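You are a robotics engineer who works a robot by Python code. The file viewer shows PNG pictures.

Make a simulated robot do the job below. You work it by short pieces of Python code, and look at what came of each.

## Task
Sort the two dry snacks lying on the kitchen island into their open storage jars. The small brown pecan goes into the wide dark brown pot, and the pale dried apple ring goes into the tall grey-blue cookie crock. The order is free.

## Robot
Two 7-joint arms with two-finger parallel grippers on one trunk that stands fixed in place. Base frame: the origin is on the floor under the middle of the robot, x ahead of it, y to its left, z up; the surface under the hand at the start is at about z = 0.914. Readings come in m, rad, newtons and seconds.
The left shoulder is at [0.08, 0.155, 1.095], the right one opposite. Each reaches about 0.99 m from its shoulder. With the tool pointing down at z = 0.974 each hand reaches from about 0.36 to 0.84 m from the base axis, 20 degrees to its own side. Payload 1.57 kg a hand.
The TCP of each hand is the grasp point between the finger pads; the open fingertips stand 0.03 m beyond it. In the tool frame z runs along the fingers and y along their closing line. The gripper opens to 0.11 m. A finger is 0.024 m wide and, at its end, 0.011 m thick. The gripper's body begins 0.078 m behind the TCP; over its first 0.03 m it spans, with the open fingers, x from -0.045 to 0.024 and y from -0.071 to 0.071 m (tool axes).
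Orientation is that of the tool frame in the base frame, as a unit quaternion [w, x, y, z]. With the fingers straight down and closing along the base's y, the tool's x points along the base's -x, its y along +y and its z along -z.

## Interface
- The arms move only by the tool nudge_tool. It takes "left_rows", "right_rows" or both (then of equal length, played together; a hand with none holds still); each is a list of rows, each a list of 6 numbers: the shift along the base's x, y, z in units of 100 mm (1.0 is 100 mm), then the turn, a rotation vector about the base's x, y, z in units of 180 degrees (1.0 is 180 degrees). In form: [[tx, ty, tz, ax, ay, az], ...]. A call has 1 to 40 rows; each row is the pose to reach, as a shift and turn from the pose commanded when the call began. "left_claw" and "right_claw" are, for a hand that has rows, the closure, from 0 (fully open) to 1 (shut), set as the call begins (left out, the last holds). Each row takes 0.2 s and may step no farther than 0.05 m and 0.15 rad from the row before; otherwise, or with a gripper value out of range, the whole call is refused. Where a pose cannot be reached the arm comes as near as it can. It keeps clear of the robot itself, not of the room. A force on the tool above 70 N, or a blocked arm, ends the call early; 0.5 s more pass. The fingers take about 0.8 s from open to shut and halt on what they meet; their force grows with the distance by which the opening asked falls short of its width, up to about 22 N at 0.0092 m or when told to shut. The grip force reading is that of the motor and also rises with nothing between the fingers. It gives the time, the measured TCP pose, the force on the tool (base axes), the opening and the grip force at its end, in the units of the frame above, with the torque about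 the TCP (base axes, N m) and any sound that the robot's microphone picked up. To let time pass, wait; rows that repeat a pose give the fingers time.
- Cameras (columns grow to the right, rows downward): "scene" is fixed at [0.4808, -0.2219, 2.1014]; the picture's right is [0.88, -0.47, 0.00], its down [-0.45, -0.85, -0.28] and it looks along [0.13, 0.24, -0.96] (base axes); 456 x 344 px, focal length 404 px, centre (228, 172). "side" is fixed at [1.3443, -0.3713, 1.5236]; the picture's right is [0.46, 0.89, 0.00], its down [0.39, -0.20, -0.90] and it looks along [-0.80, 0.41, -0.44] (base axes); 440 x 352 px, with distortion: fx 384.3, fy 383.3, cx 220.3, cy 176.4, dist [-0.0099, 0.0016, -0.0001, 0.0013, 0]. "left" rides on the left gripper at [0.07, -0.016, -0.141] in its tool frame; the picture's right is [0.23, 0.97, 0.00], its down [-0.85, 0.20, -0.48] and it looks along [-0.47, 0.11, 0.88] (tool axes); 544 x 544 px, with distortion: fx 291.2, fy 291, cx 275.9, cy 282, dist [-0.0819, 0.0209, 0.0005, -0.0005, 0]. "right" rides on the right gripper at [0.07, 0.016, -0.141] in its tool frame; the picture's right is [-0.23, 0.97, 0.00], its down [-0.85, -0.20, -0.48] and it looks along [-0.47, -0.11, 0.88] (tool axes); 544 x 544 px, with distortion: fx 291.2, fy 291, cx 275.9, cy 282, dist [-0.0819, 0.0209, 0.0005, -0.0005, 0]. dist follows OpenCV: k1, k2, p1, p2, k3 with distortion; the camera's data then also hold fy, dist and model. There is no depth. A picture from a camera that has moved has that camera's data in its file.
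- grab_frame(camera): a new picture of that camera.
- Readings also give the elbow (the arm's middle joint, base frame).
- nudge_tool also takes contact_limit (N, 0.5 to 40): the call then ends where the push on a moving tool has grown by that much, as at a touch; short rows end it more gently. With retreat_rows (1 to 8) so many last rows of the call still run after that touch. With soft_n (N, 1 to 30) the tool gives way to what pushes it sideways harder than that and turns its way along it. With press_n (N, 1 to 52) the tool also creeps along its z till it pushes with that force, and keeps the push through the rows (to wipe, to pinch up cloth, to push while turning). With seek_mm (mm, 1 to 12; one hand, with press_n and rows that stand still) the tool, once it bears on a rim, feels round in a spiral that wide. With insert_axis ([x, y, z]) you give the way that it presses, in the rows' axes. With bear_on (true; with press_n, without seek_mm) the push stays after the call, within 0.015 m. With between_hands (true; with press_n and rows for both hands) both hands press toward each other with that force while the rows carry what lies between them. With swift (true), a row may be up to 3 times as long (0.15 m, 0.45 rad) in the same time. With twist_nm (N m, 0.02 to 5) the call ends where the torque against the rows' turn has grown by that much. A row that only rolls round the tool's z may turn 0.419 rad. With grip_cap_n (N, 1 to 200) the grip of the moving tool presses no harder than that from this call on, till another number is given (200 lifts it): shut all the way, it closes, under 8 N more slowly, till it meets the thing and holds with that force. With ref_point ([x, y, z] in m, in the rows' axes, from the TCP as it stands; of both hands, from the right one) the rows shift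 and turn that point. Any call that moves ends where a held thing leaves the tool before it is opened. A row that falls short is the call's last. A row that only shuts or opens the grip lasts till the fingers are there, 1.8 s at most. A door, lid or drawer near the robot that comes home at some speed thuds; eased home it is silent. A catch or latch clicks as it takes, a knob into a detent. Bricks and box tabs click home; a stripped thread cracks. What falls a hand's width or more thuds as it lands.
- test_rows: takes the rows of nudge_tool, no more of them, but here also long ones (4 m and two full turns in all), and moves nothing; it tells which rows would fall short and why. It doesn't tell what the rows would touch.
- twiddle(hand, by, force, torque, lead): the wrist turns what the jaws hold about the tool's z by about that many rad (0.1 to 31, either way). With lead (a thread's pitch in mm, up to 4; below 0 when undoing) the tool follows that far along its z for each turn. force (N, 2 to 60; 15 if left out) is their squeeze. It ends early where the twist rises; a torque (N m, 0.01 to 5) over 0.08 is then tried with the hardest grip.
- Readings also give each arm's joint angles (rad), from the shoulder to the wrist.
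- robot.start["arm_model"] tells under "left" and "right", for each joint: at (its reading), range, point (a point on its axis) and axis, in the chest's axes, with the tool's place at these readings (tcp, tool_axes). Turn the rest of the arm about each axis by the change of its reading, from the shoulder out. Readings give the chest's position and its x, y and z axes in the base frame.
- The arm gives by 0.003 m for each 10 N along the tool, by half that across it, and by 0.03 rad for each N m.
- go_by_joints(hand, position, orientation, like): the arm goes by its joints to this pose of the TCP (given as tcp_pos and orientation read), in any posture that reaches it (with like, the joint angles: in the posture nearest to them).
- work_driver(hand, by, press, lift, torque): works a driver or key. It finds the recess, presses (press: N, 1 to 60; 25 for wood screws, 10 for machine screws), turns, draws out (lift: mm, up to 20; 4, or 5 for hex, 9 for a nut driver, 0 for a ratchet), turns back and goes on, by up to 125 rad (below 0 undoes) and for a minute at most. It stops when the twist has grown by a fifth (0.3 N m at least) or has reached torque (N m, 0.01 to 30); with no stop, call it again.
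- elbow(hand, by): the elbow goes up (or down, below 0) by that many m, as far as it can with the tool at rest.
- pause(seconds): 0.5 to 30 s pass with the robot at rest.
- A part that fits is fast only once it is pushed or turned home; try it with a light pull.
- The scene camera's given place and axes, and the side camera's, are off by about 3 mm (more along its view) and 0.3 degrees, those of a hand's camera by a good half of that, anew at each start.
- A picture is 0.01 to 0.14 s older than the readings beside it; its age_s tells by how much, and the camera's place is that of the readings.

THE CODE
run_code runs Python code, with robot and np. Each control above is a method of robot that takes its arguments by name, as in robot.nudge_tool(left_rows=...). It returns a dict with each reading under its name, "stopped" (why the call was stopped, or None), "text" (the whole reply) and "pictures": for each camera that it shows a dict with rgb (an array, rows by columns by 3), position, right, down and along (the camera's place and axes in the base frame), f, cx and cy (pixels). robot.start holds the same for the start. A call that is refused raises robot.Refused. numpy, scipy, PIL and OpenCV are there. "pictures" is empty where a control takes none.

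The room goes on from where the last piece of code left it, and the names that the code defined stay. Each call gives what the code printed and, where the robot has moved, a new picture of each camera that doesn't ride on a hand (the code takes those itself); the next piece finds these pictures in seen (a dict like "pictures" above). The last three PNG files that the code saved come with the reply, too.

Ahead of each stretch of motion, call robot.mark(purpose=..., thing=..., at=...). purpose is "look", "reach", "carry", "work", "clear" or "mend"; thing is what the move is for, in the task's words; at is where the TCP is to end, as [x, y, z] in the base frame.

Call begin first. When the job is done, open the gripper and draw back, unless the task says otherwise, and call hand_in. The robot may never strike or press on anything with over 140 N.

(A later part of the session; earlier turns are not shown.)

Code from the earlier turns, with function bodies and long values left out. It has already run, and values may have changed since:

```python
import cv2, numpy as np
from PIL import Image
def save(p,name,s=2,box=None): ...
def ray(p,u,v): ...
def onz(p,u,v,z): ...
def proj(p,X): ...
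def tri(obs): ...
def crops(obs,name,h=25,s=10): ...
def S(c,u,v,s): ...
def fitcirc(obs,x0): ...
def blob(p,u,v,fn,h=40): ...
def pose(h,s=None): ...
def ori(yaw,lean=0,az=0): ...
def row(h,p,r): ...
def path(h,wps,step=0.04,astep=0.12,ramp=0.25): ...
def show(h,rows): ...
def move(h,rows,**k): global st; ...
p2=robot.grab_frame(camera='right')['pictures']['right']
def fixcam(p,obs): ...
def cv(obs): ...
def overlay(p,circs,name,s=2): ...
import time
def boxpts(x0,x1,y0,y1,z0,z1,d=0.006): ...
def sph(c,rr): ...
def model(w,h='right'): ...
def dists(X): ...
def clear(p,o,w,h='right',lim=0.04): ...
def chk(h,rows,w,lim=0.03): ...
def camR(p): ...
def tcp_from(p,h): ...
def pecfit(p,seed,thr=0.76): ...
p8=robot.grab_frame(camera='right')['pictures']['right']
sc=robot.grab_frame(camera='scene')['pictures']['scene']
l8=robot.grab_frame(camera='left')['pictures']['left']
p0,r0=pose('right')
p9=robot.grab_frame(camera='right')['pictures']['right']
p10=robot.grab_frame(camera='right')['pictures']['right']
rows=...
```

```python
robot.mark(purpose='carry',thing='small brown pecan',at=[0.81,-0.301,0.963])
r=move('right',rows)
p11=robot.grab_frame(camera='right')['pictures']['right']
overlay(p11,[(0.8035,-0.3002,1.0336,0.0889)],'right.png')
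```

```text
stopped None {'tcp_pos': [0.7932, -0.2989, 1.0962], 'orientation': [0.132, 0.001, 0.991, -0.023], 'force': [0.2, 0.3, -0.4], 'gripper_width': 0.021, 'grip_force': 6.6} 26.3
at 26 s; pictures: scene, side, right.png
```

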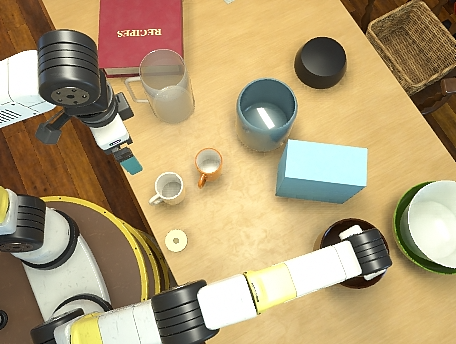

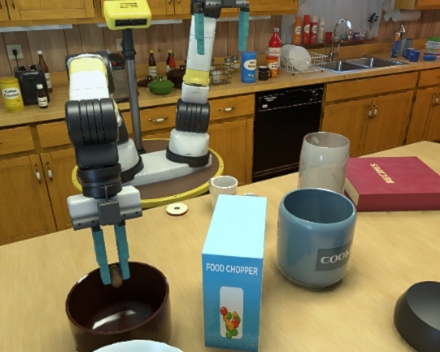

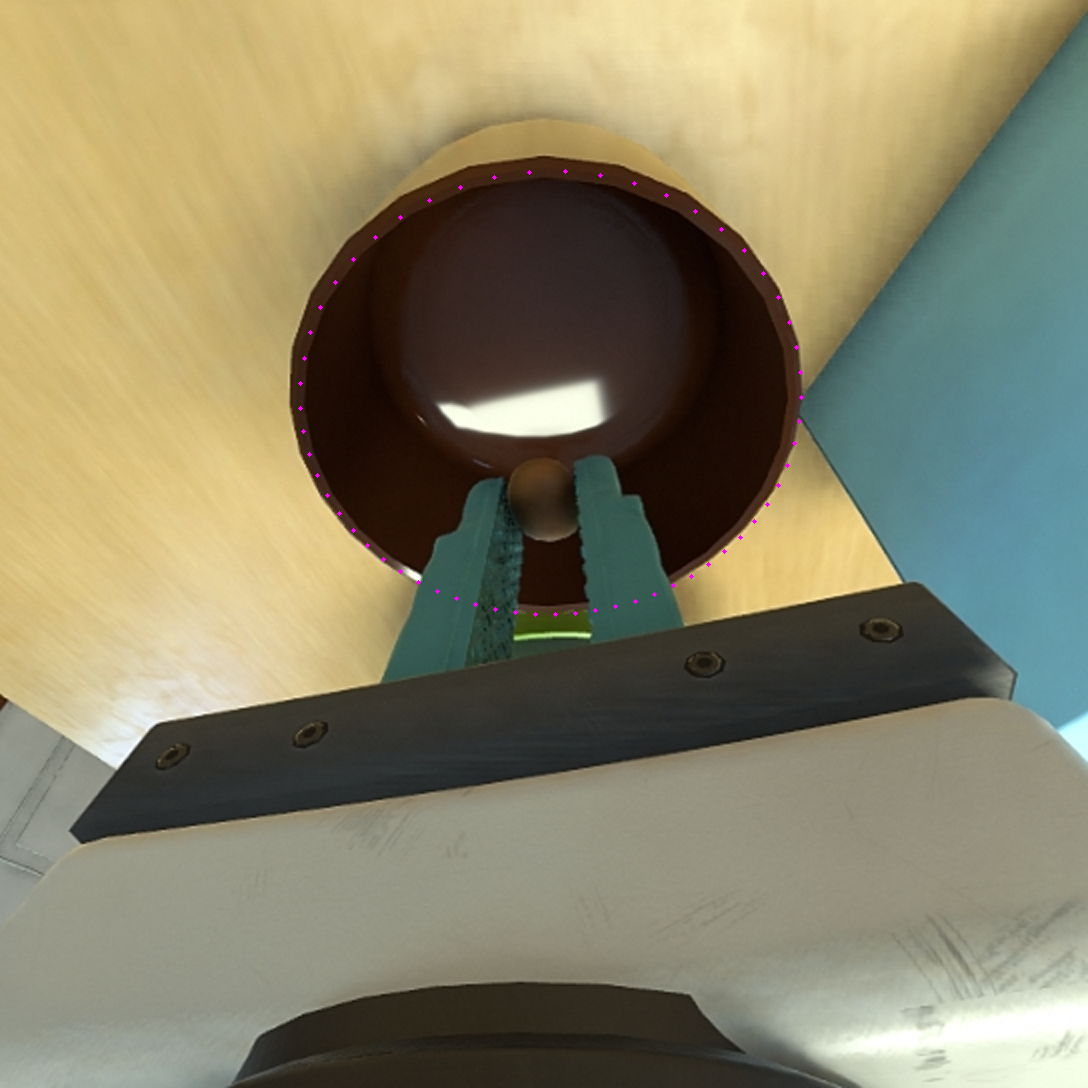

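```python
rows=path('right',[((0.803,-0.301,1.03),ori(0,12,-11)),((0.809,-0.302,0.966),ori(0,9,-11))],step=0.026)
chk('right',rows,0.04)
r=move('right',rows)
p12=robot.grab_frame(camera='right')['pictures']['right'];save(p12,'right.png',2)
```

```text
8 {'body-pot': (0.0136, 7), 'fing-table': (0.0196, 7)}
stopped None {'tcp_pos': [0.8086, -0.3034, 0.966], 'orientation': [0.078, 0.001, 0.997, -0.017], 'force': [-0.5, -0.1, 1.0], 'gripper_width': 0.021, 'grip_force': 6.6} 28.4
at 28 s; pictures: scene, side, right.png
```

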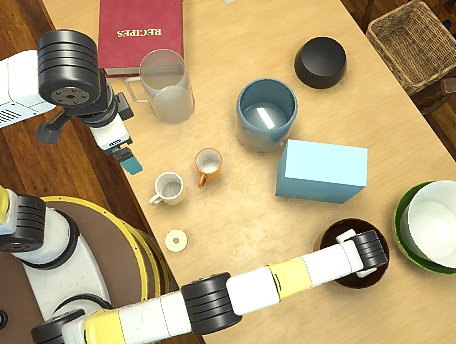

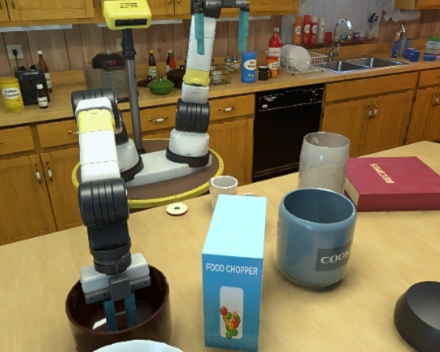

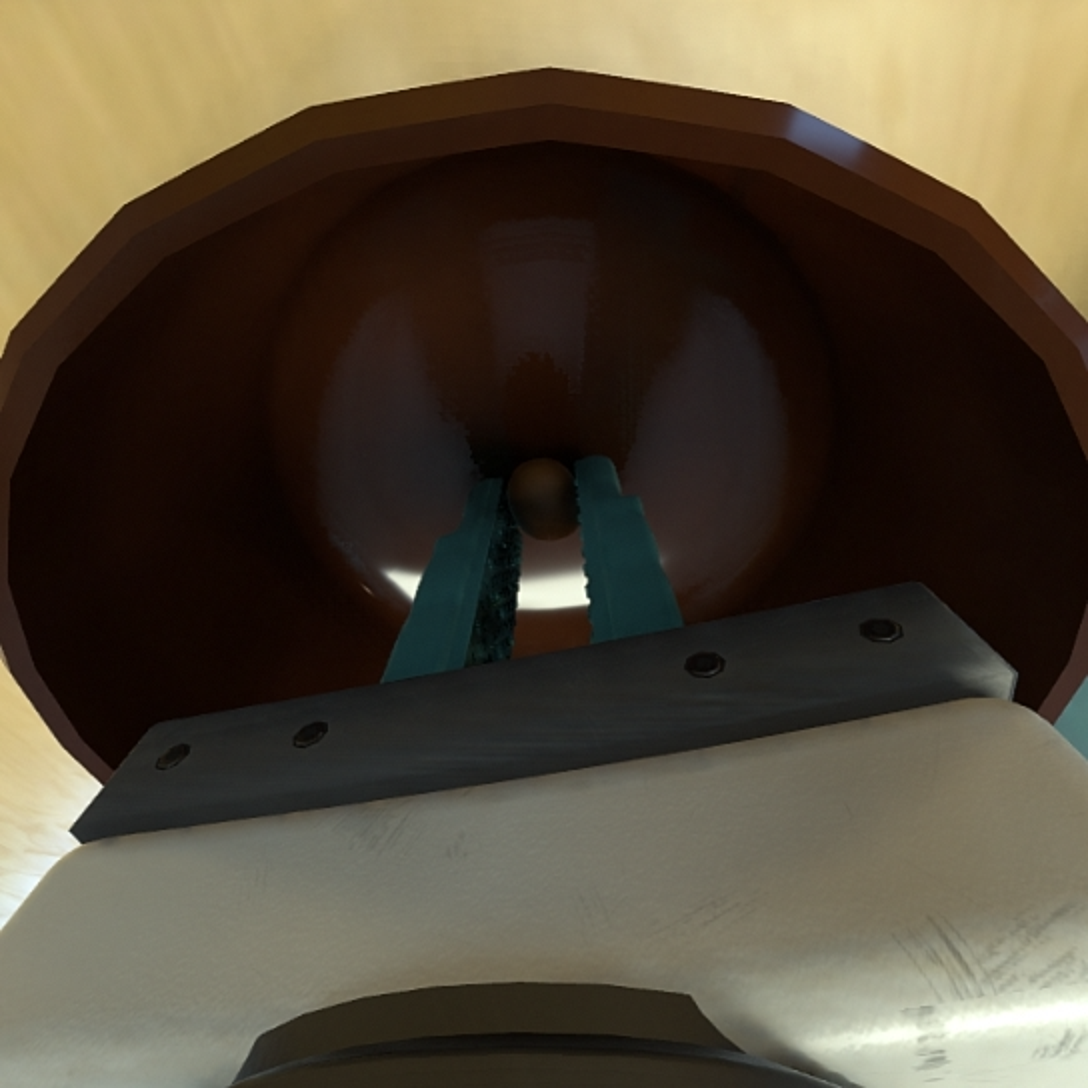

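```python
rows=path('right',[((0.802,-0.303,1.04),ori(0,12,-11)),((0.775,-0.304,1.115),ori(0,13,-11)),((0.65,-0.32,1.17),ori(0,8,-11))],step=0.04)
chk('right',rows,0.05);t=robot.test_rows(right_rows=rows)['text'];print(t)
robot.mark(purpose='clear',thing='small brown pecan',at=[0.65,-0.32,1.17])
r=move('right',[[0]*6],claw=1-0.05/0.11)
if 'every row' in t: r=move('right',rows)
sc=robot.grab_frame(camera='scene')['pictures']['scene'];save(sc,'a.png',8,(300,205,400,300))
```

```text
10 {'body-pot': (0.0188, 0)}
every row is in reach
stopped None {'tcp_pos': [0.809, -0.3033, 0.966], 'orientation': [0.077, 0.001, 0.997, -0.016], 'force': [1.2, 0.4, -0.5], 'gripper_width': 0.0496, 'grip_force': 0.1} 29.1
stopped None {'tcp_pos': [0.6525, -0.3191, 1.1697], 'orientation': [0.068, 0.0, 0.998, -0.013], 'force': [0.2, 0.7, 0.5], 'gripper_width': 0.0496, 'grip_force': 0.1} 31.7
at 32 s; pictures: scene, side, a.png
```

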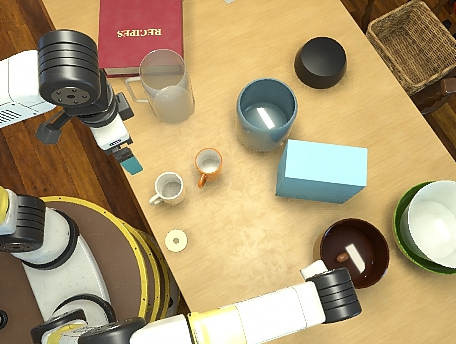

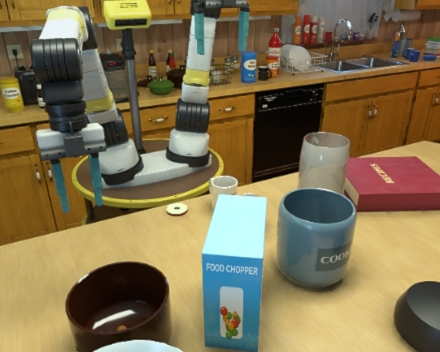

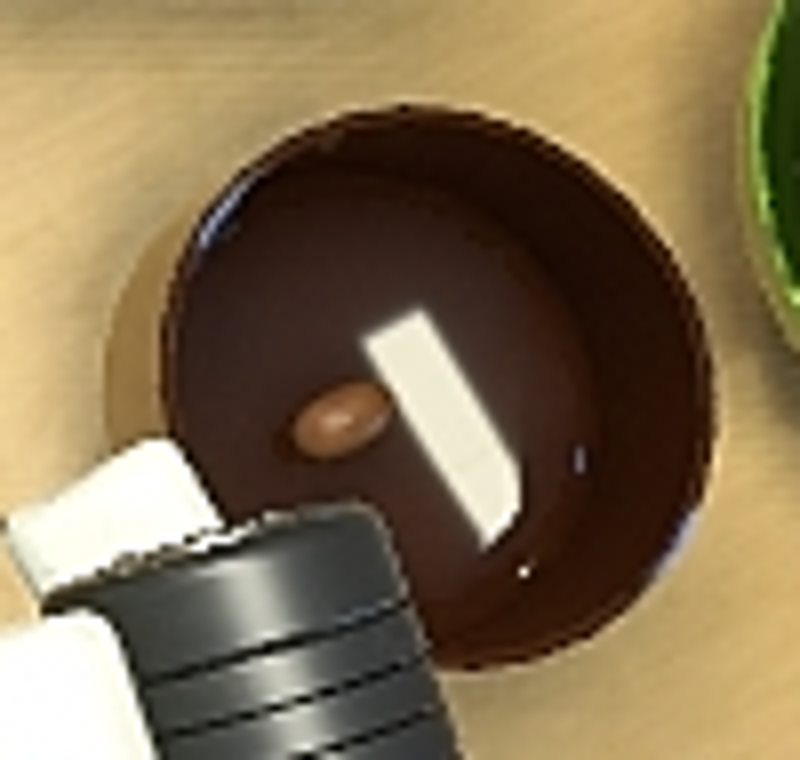

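```python
rgb=p2['rgb'];print(rgb[190,420],rgb[150,420],rgb[230,490])
c=blob(p2,420,190,lambda r:(r[...,1]>0.96*r[...,0])&(r[...,1]>180))
W=np.array([onz(p2,a,b,0.9205)[:2] for a,b in c]);e=cv2.fitEllipse((W*1000).astype(np.float32));print(e)
D=W-np.array(e[0])/1000;an=np.arctan2(D[:,1],D[:,0]);rr=np.linalg.norm(D,axis=1)
for n in range(12,25):
    z=np.mean((rr-rr.mean())*np.exp(1j*n*an));print(n,round(abs(z)*1000,3),round(np.degrees(np.angle(z))/n,1),end=' | ')
print()
save(p2,'a.png',8,(365,155,495,280))
overlay(p2,[(e[0][0]/1000,e[0][1]/1000,0.9205,0.0325),(e[0][0]/1000,e[0][1]/1000,0.914,0.0325)],'b.png',s=8)
Image.open('b.png').crop((365*8,155*8,495*8,280*8)).save('b.png')
```

```text
[242 242 177] [189 165 103] [212 184 112]
((400.1032409667969, -38.66558837890625), (63.488468170166016, 63.79168701171875), 153.86500549316406)
12 0.016 -4.9 | 13 0.005 -11.6 | 14 0.014 -9.9 | 15 0.032 -11.4 | 16 0.096 -0.8 | 17 0.023 9.7 | 18 0.026 3.4 | 19 0.003 -1.8 | 20 0.007 -2.6 | 21 0.022 8.5 | 22 0.013 3.0 | 23 0.018 -3.3 | 24 0.006 -3.2 |
at 32 s; pictures: a.png, b.png
```

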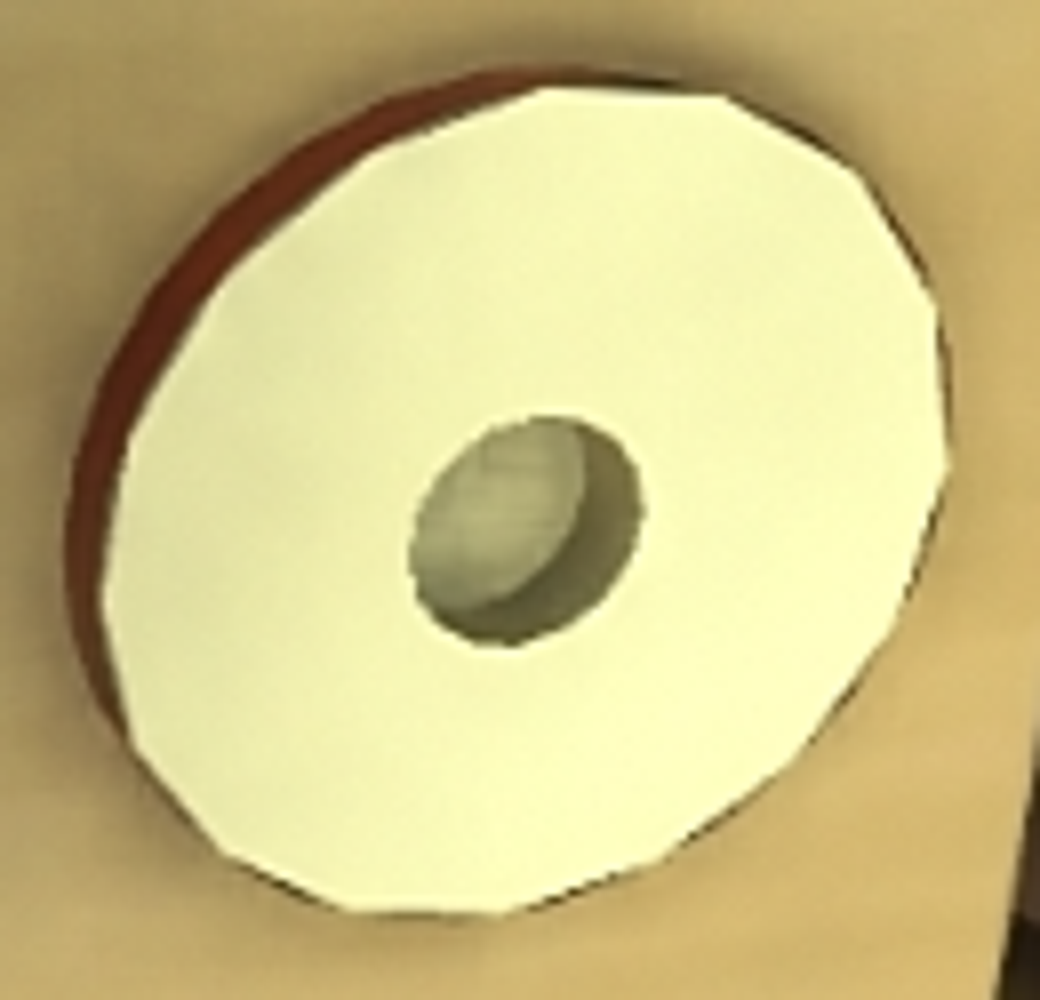

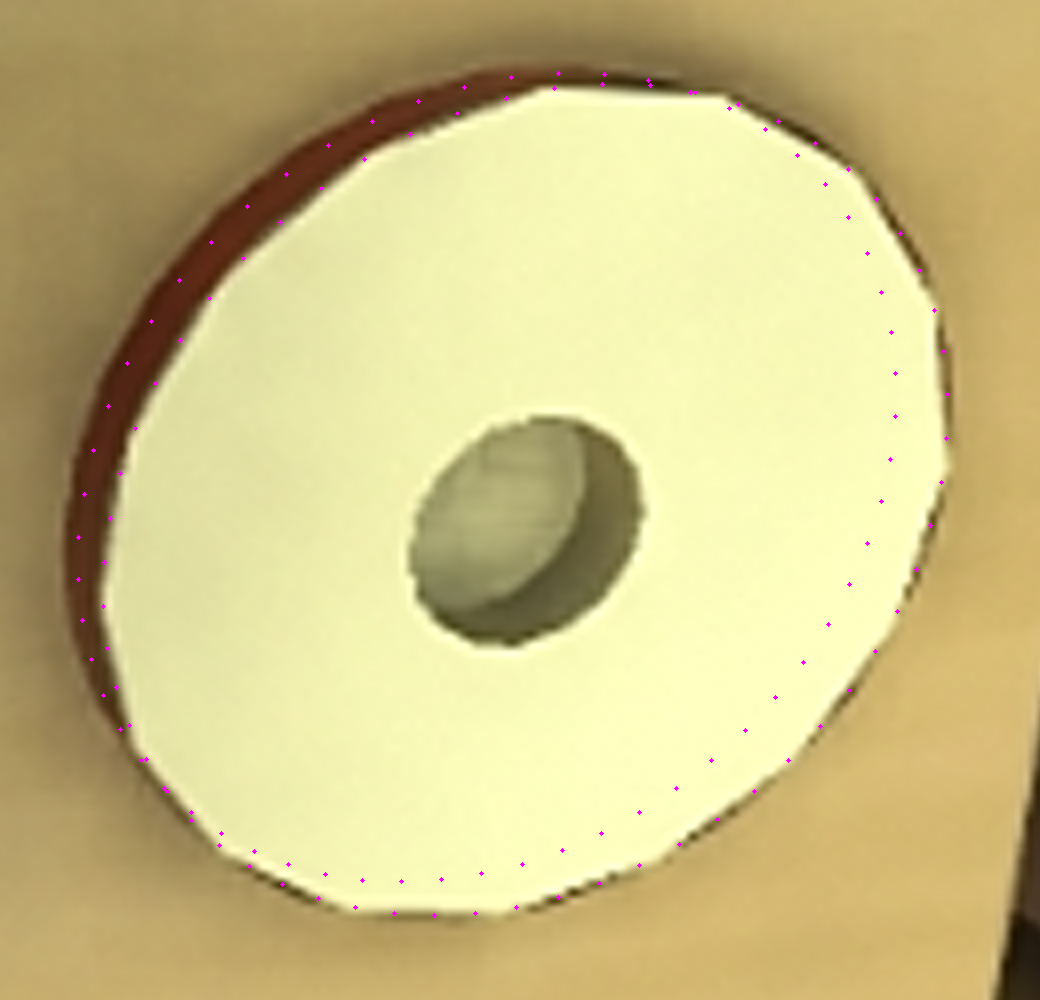

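```python
rows=path('left',[((0.403,-0.022,1.11),ori(-10)),((0.400,-0.039,0.975),ori(-12))],step=0.042)
chk('left',rows,0.09,0.05);t=robot.test_rows(left_rows=rows+[row('left',(0.4,-0.039,0.943),ori(-12))])['text'];print(t)
if 'every row' in t:
    robot.mark(purpose='reach',thing='pale dried apple ring',at=[0.400,-0.039,0.944])
    r=move('left',rows,claw=1-0.088/0.11)
    q1=robot.grab_frame(camera='left')['pictures']['left'];overlay(q1,[(0.400,-0.039,0.922,0.0325)],'left.png')
```

```text
13 {'fing-mug': (0.0355, 10), 'fing-mugh': (0.0379, 11), 'fing-table': (0.031, 12)}
every row is in reach
stopped None {'tcp_pos': [0.3991, -0.0383, 0.9756], 'orientation': [0.003, 0.103, 0.995, 0.001], 'force': [0.3, -0.2, -0.9], 'gripper_width': 0.088, 'grip_force': 0.0} 35.7
at 36 s; pictures: scene, side, left.png
```

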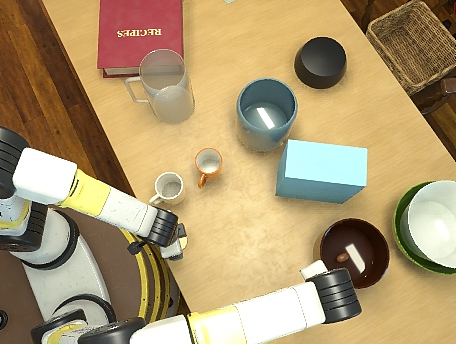

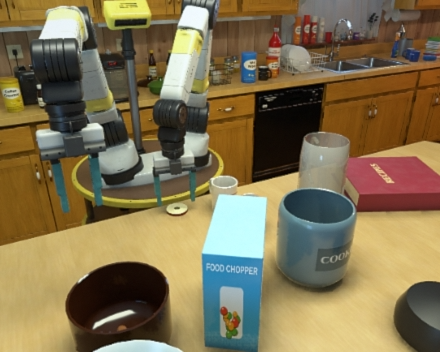

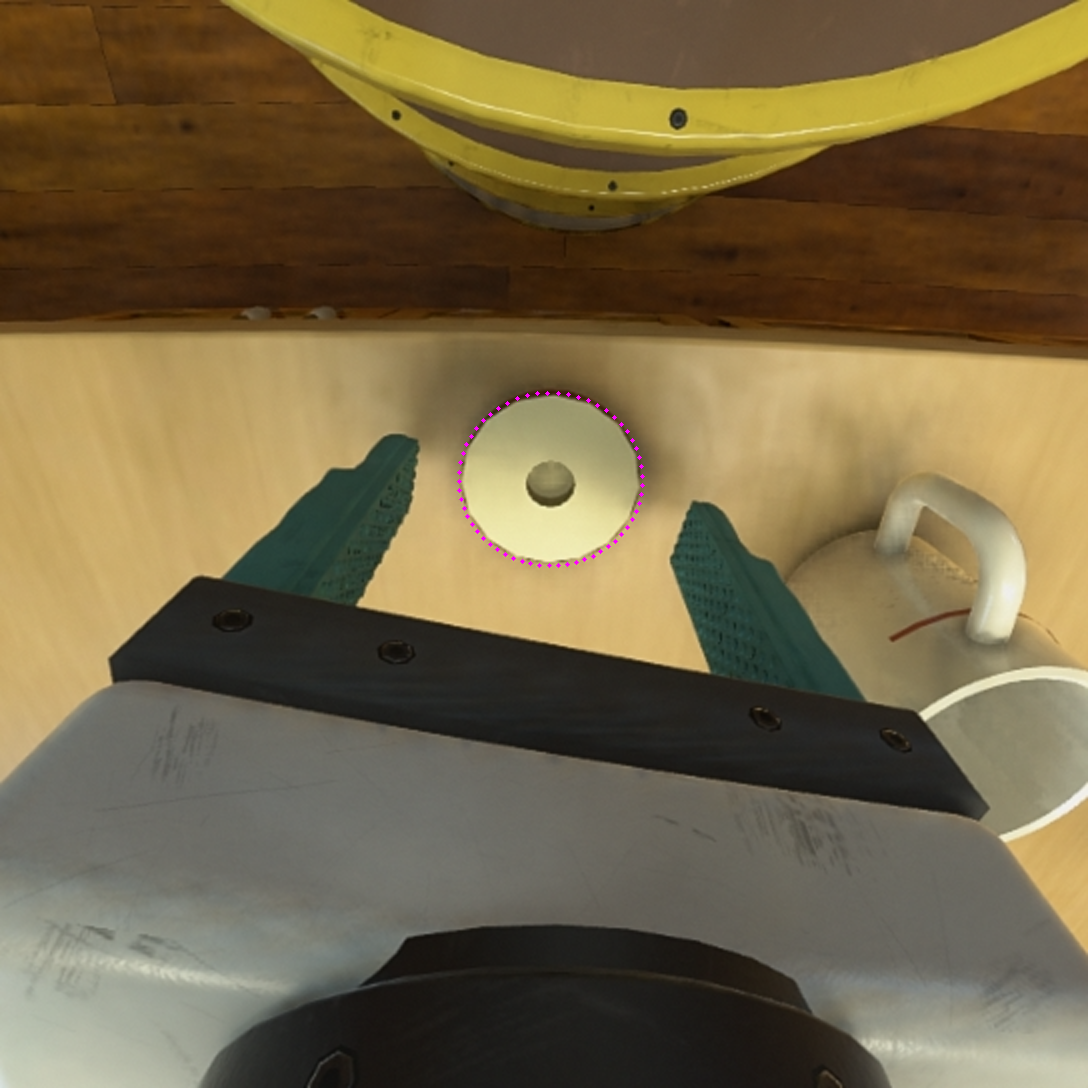

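```python
zs=[.005,.010,.015,.020,.024,.027,.029,.030,.031,.032,.033,.034,.035]
r=move('left',[[0,0,-z*10,0,0,0] for z in zs],contact_limit=2.5)
if r['left_tcp_pos'][2]<0.947 and r['left_force'][2]<4:
    r=move('left',[[0]*6],claw=1-0.0595/0.11)
q2=robot.grab_frame(camera='left')['pictures']['left'];save(q2,'left.png',5,(180,170,380,340))
```

```text
stopped stopped in row 10 (left hand): the force on the tool changed by as much as was asked; the commanded pose now lies on the row's line, as far along as the tool got {'tcp_pos': [0.3981, -0.0393, 0.9443], 'orientation': [0.002, 0.103, 0.995, 0.001], 'force': [-0.4, -0.1, 0.3], 'gripper_width': 0.088, 'grip_force': 0.1} 38.1
stopped None {'tcp_pos': [0.3975, -0.0383, 0.9456], 'orientation': [0.001, 0.102, 0.995, 0.001], 'force': [0.0, -1.1, 0.6], 'gripper_width': 0.063, 'grip_force': 8.4} 39.1
at 39 s; pictures: scene, side, left.png
```

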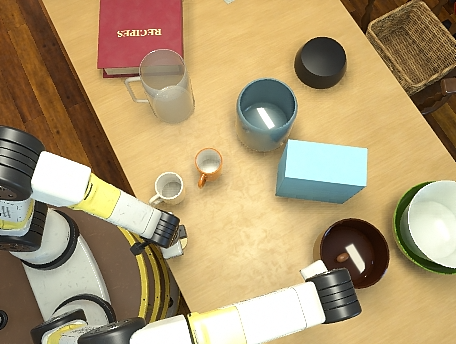

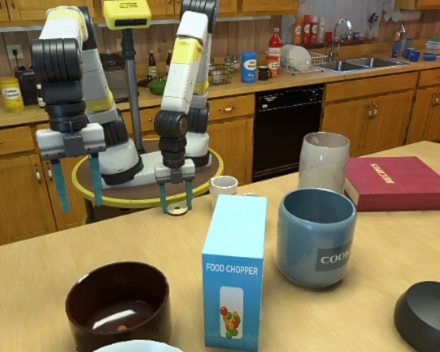

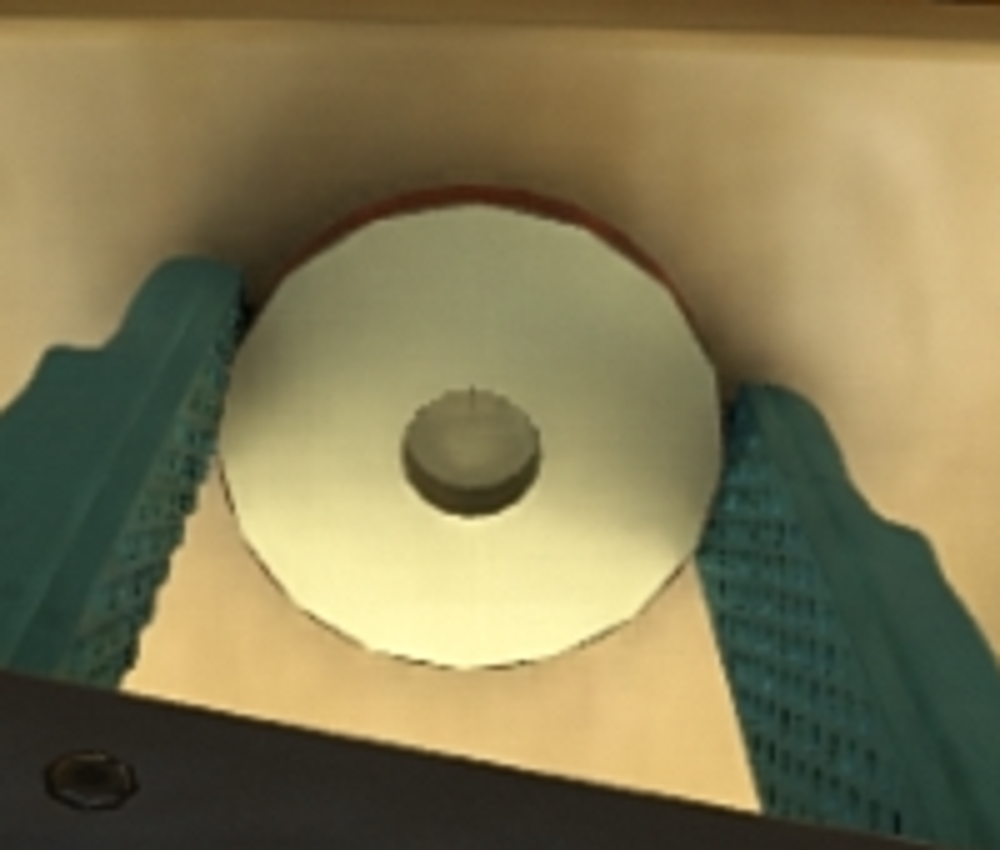

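```python
robot.mark(purpose='carry',thing='pale dried apple ring',at=[0.792,0.149,1.0])
p0,r0=pose('left')
rows=path('left',[(p0+[0.005,0,0.008],r0),(p0+[0.06,0.003,0.035],r0)],step=0.02)
chk('left',rows,0.063)
r=move('left',rows)
q3=robot.grab_frame(camera='left')['pictures']['left']
crops([(q2,275,258),(q3,275,258)],'a.png',h=70,s=4)
rows=path('left',[((0.575,-0.01,1.07),ori(-9,5)),((0.655,0.07,1.148),ori(-5,10)),((0.72,0.127,1.166),ori(-2,13)),((0.783,0.149,1.15),ori(0,13))],step=0.027,astep=0.08)
show('left',rows);chk('left',rows,0.063,0.06);print(robot.test_rows(left_rows=rows+[row('left',(0.79,0.149,1.08),ori(0,6)),row('left',(0.793,0.149,1.02),ori(0,1.5)),row('left',(0.793,0.149,0.98),ori(0,1))])['text'])
```

```text
6 {'fing-table': (0.0068, 0)}
stopped None {'tcp_pos': [0.4575, -0.0361, 0.9801], 'orientation': [0.001, 0.102, 0.995, 0.001], 'force': [-0.2, -0.6, 0.5], 'gripper_width': 0.063, 'grip_force': 8.5} 40.6
[ 0.4647 -0.036   0.9851] [-0.  -0.2  0.1]
[ 0.4791 -0.0351  0.9952] [-0.  -0.8  0.3]
[ 0.5003 -0.0323  1.0106] [-0.  -1.6  0.7]
[ 0.5211 -0.0279  1.0262] [-0.1 -2.4  1.2]
[ 0.5414 -0.0222  1.042 ] [-0.1 -3.3  1.7]
[ 0.5611 -0.0154  1.0581] [-0.2 -4.2  2.3]
[ 0.5801 -0.0076  1.0747] [-0.2 -5.1  2.9]
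[0.5964 0.004  1.0918] [-0.3 -6.1  3.6]
[0.6105 0.0186 1.1085] [-0.4 -7.   4.3]
[0.6241 0.035  1.124 ] [-0.5 -8.   5. ]
[0.6384 0.0525 1.1376] [-0.6 -8.9  5.8]
[0.6551 0.07   1.148 ] [-0.7 -9.9  6.7]
[0.6729 0.0879 1.1556] [ -0.8 -11.    7.6]
[0.6912 0.1058 1.1618] [ -1.  -12.    8.4]
[0.7116 0.1221 1.1656] [ -1.2 -12.8   9.3]
[0.7349 0.1341 1.1648] [ -1.3 -12.9  10.2]
[0.759  0.1431 1.159 ] [ -1.4 -12.8  11. ]
[0.775  0.1474 1.1533] [ -1.4 -12.8  11.4]
[0.783 0.149 1.15 ] [ -1.4 -12.8  11.6]
19 {'fing-table': (0.0409, 0), 'fing-mug': (0.0383, 0), 'fing-mug2h': (0.0337, 4), 'fing-mug2': (0.0446, 5), 'fing-crock': (0.0357, 16)}
every row is in reach
at 41 s; pictures: scene, side, a.png
```

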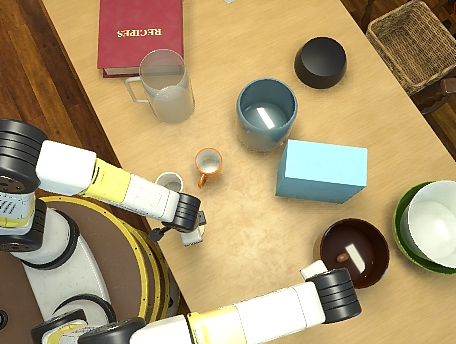

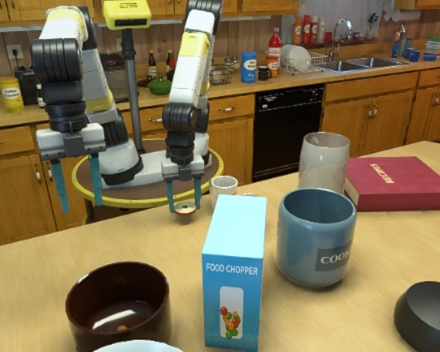

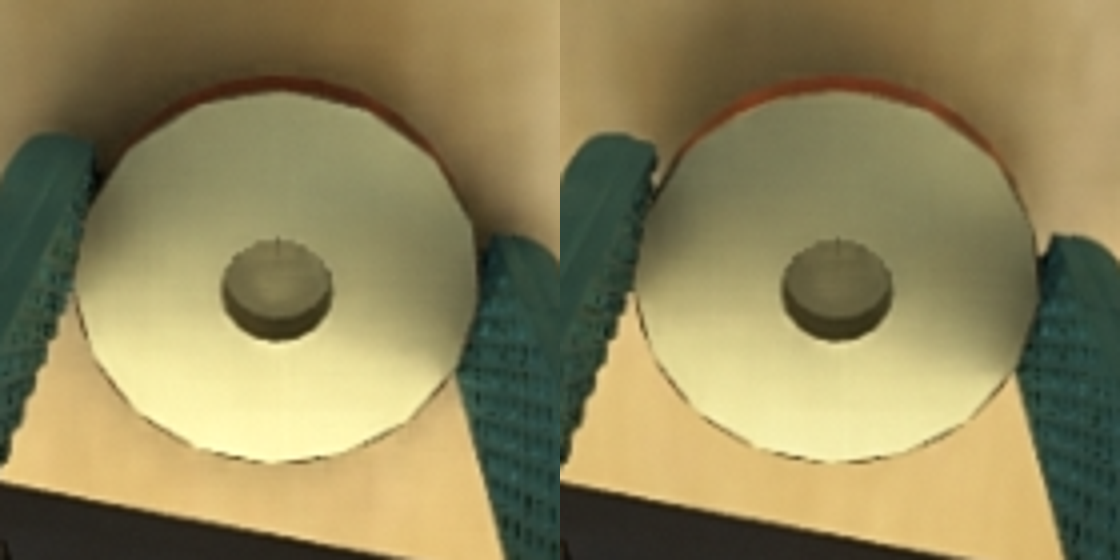

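```python
r=move('left',rows)
q4=robot.grab_frame(camera='left')['pictures']['left'];overlay(q4,[(0.7921,0.1495,1.0902,0.0751)],'left.png')
sd=robot.grab_frame(camera='side')['pictures']['side'];save(sd,'a.png',6,(255,70,400,240))
```

```text
stopped None {'tcp_pos': [0.7831, 0.1499, 1.1494], 'orientation': [0.111, 0.006, 0.994, 0.001], 'force': [0.3, -1.1, -0.3], 'gripper_width': 0.063, 'grip_force': 8.6} 44.9
at 45 s; pictures: scene, side, left.png, a.png
```

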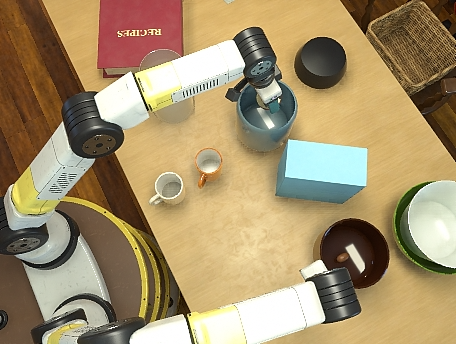

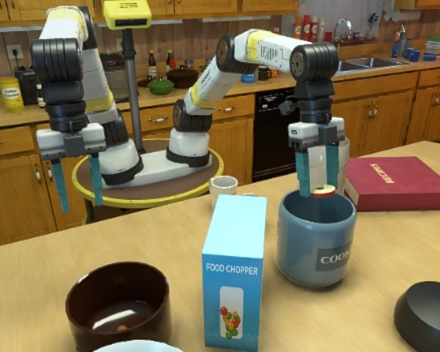

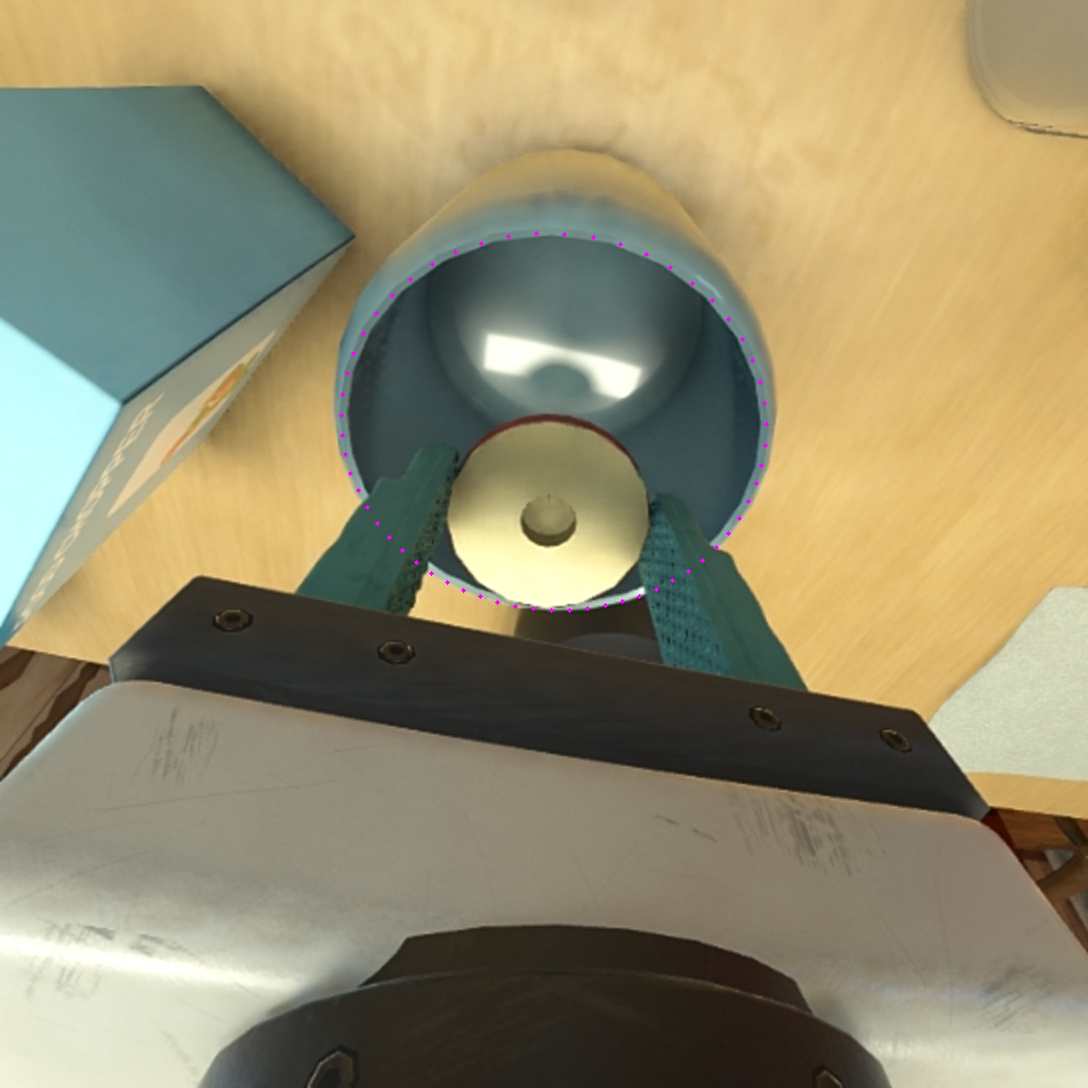

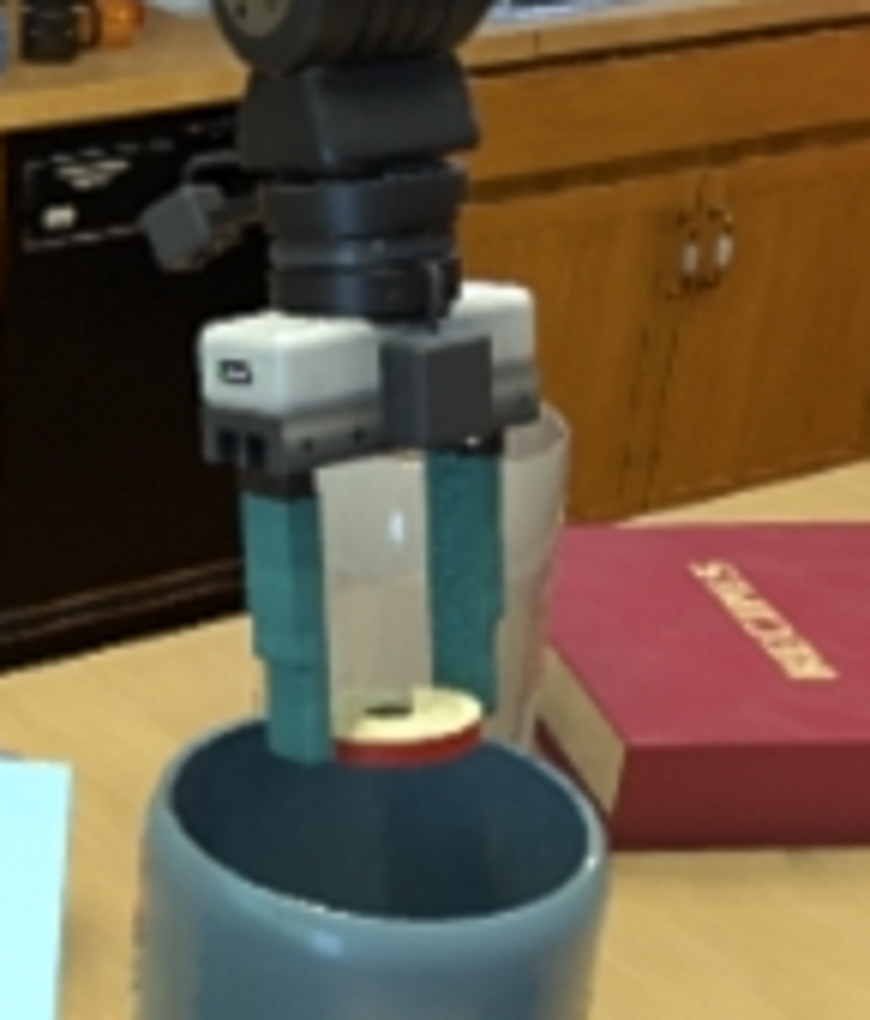

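```python
rows=path('left',[((0.790,0.1495,1.09),ori(0,7)),((0.7935,0.1495,1.028),ori(0,2))],step=0.026)
chk('left',rows,0.063);t=robot.test_rows(left_rows=rows)['text'];print(t)
if 'every row' in t:
    r=move('left',rows)
    q5=robot.grab_frame(camera='left')['pictures']['left'];overlay(q5,[(0.791,0.1495,1.0902,0.073)],'left.png')
    sd=robot.grab_frame(camera='side')['pictures']['side'];save(sd,'a.png',8,(260,130,380,250))
    sc=robot.grab_frame(camera='scene')['pictures']['scene'];save(sc,'c.png',10,(225,60,310,160))
```

```text
7 {'fing-crock': (0.0221, 3), 'body-crock': (0.013, 6)}
every row is in reach
stopped None {'tcp_pos': [0.7942, 0.1509, 1.0277], 'orientation': [0.02, -0.003, 1.0, -0.003], 'force': [0.3, -1.0, -0.6], 'gripper_width': 0.063, 'grip_force': 7.9} 47.3
at 47 s; pictures: scene, side, left.png, a.png, c.png
```

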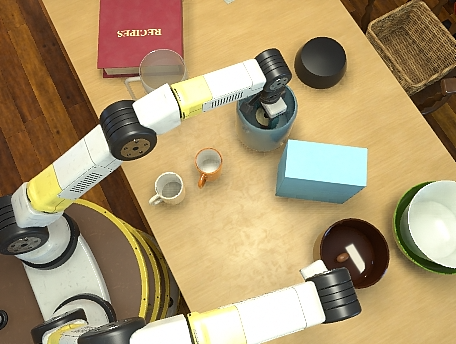

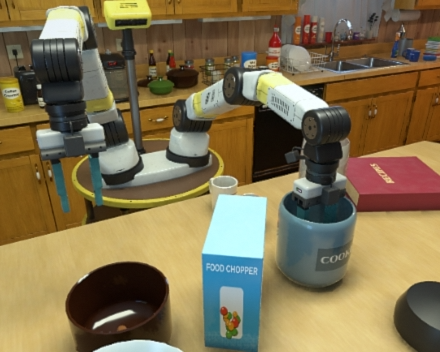

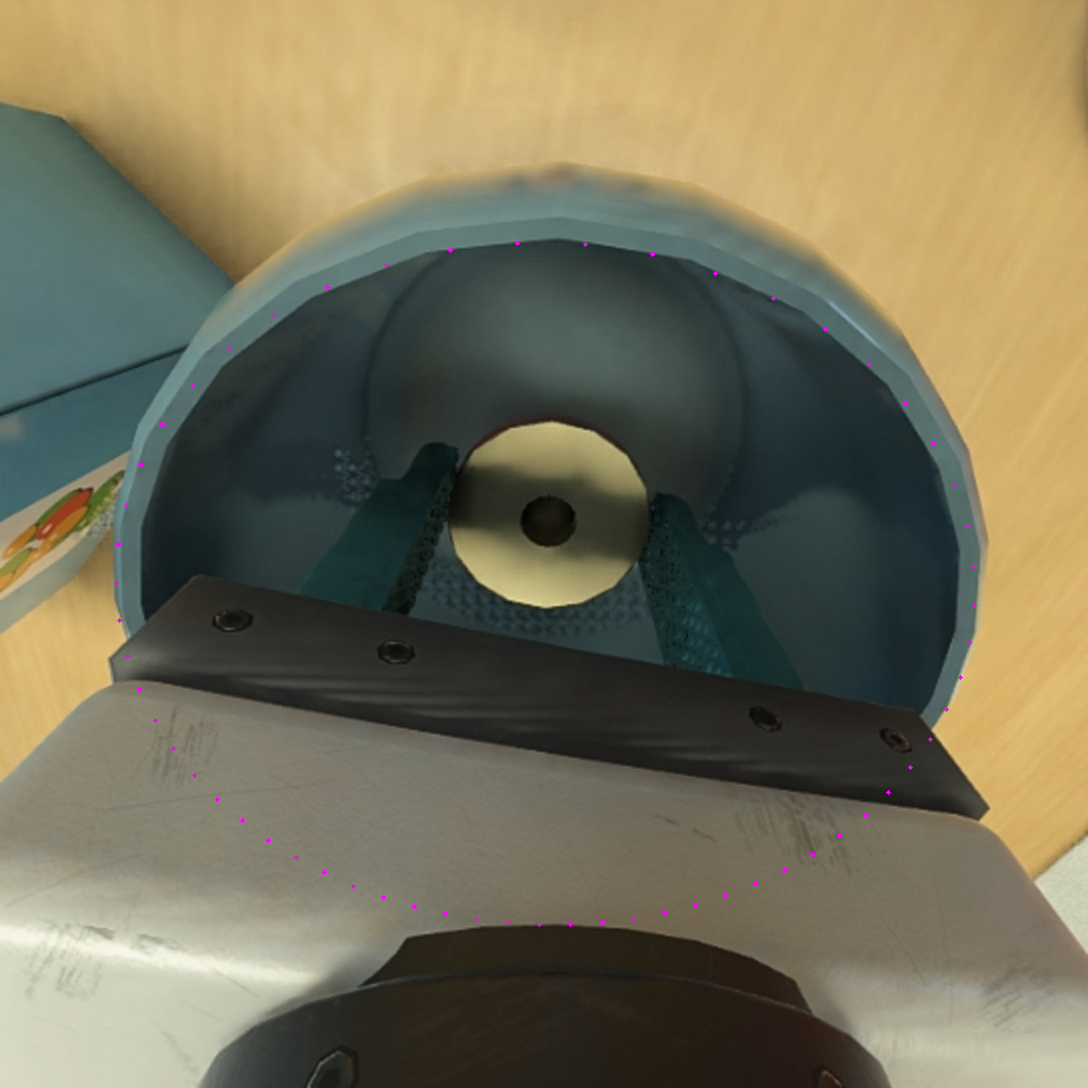

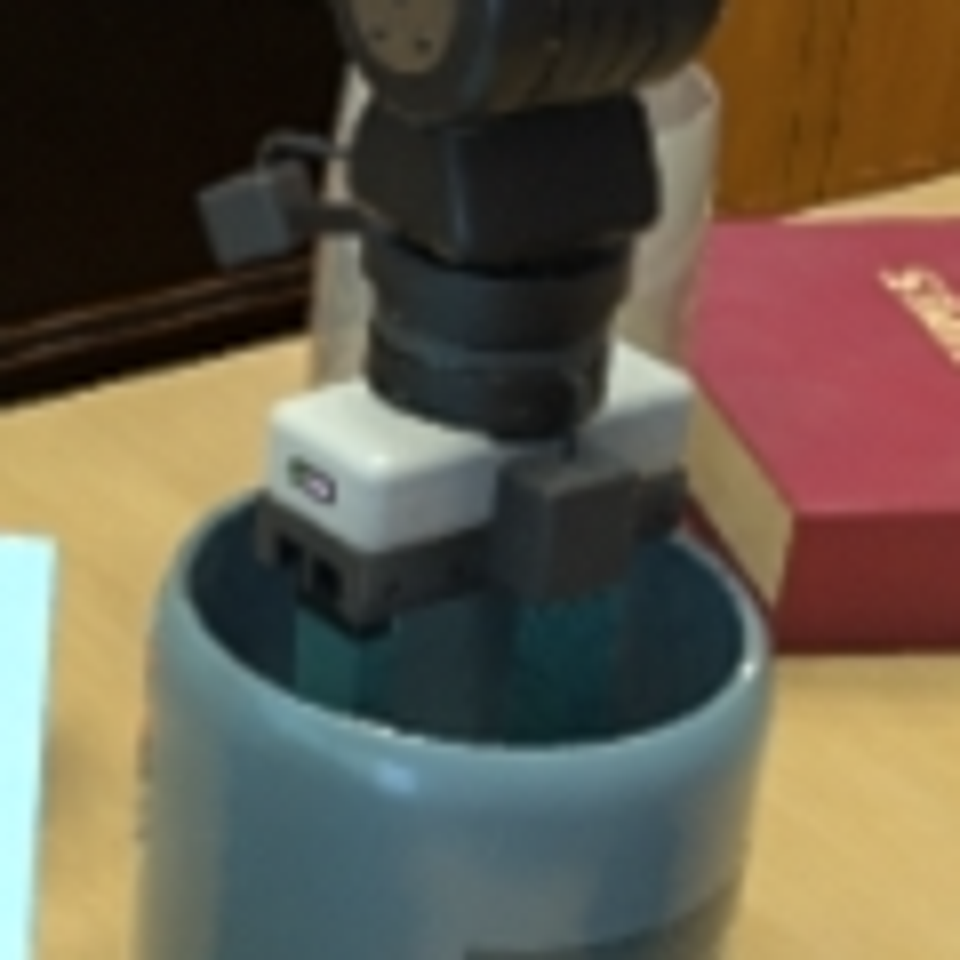

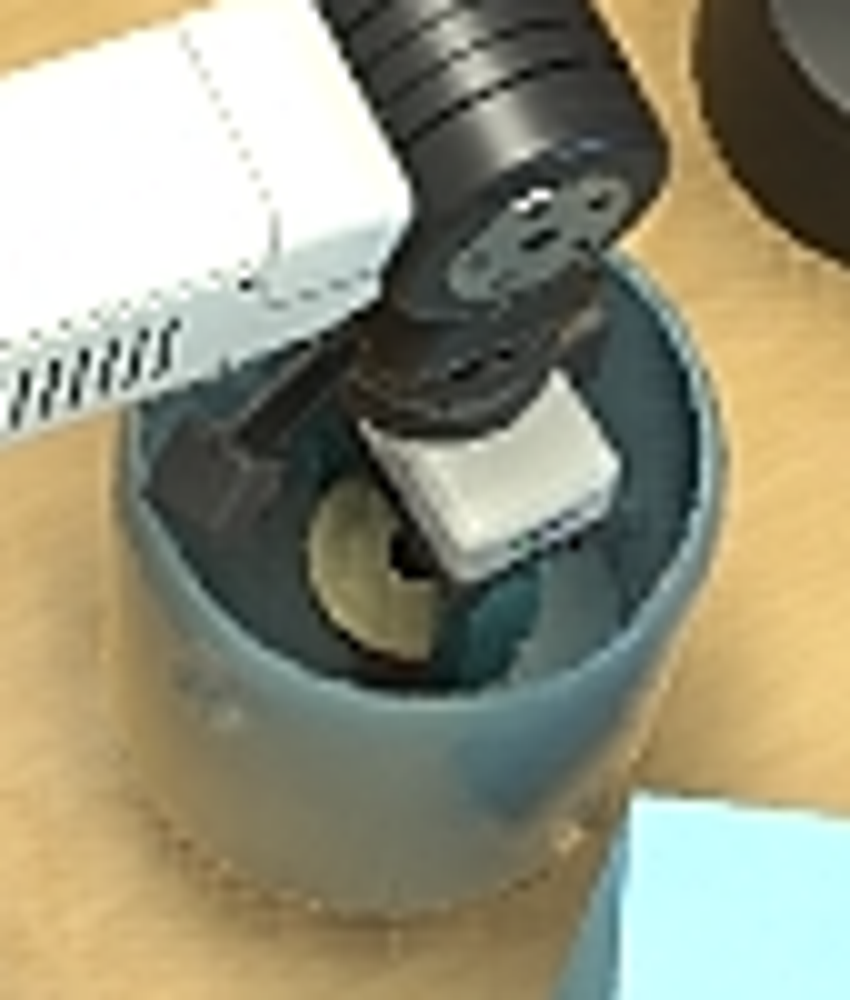

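```python
obs=[(q5,a/2-.25,b/2-.25) for a,b in [(143,610),(141,526),(172,437),(230,358),(318,293),(432,253),(558,239),(685,259),(796,306),(880,376),(934,459),(958,550),(951,636)]]+[(q4,a/2-.25,b/2-.25) for a,b in [(349,410),(759,420),(557,236)]]
print(fitcirc(obs,[.79,.15,1.09,.07]))
tp,tr=tcp_from(q5,'left');print(tp,tp+tr.apply([0,0,-.1]))
rows=[[0,-0.005*f,-0.56*f,0,0,0] for f in np.linspace(0,1,13)[1:]]
r=move('left',rows,contact_limit=3)
q6=robot.grab_frame(camera='left')['pictures']['left'];save(q6,'left.png',2)
sd=robot.grab_frame(camera='side')['pictures']['side'];save(sd,'a.png',8,(260,130,380,250))
```

```text
(array([0.7915, 0.15  , 1.0844, 0.0737]), np.float64(0.0010029912476146874))
[0.7948 0.1517 1.0289] [0.7908 0.1519 1.1289]
stopped None {'tcp_pos': [0.7939, 0.1492, 0.9716], 'orientation': [0.019, -0.003, 1.0, -0.002], 'force': [-0.4, 0.5, 0.6], 'gripper_width': 0.063, 'grip_force': 8.6} 50.2
at 50 s; pictures: scene, side, left.png, a.png
```

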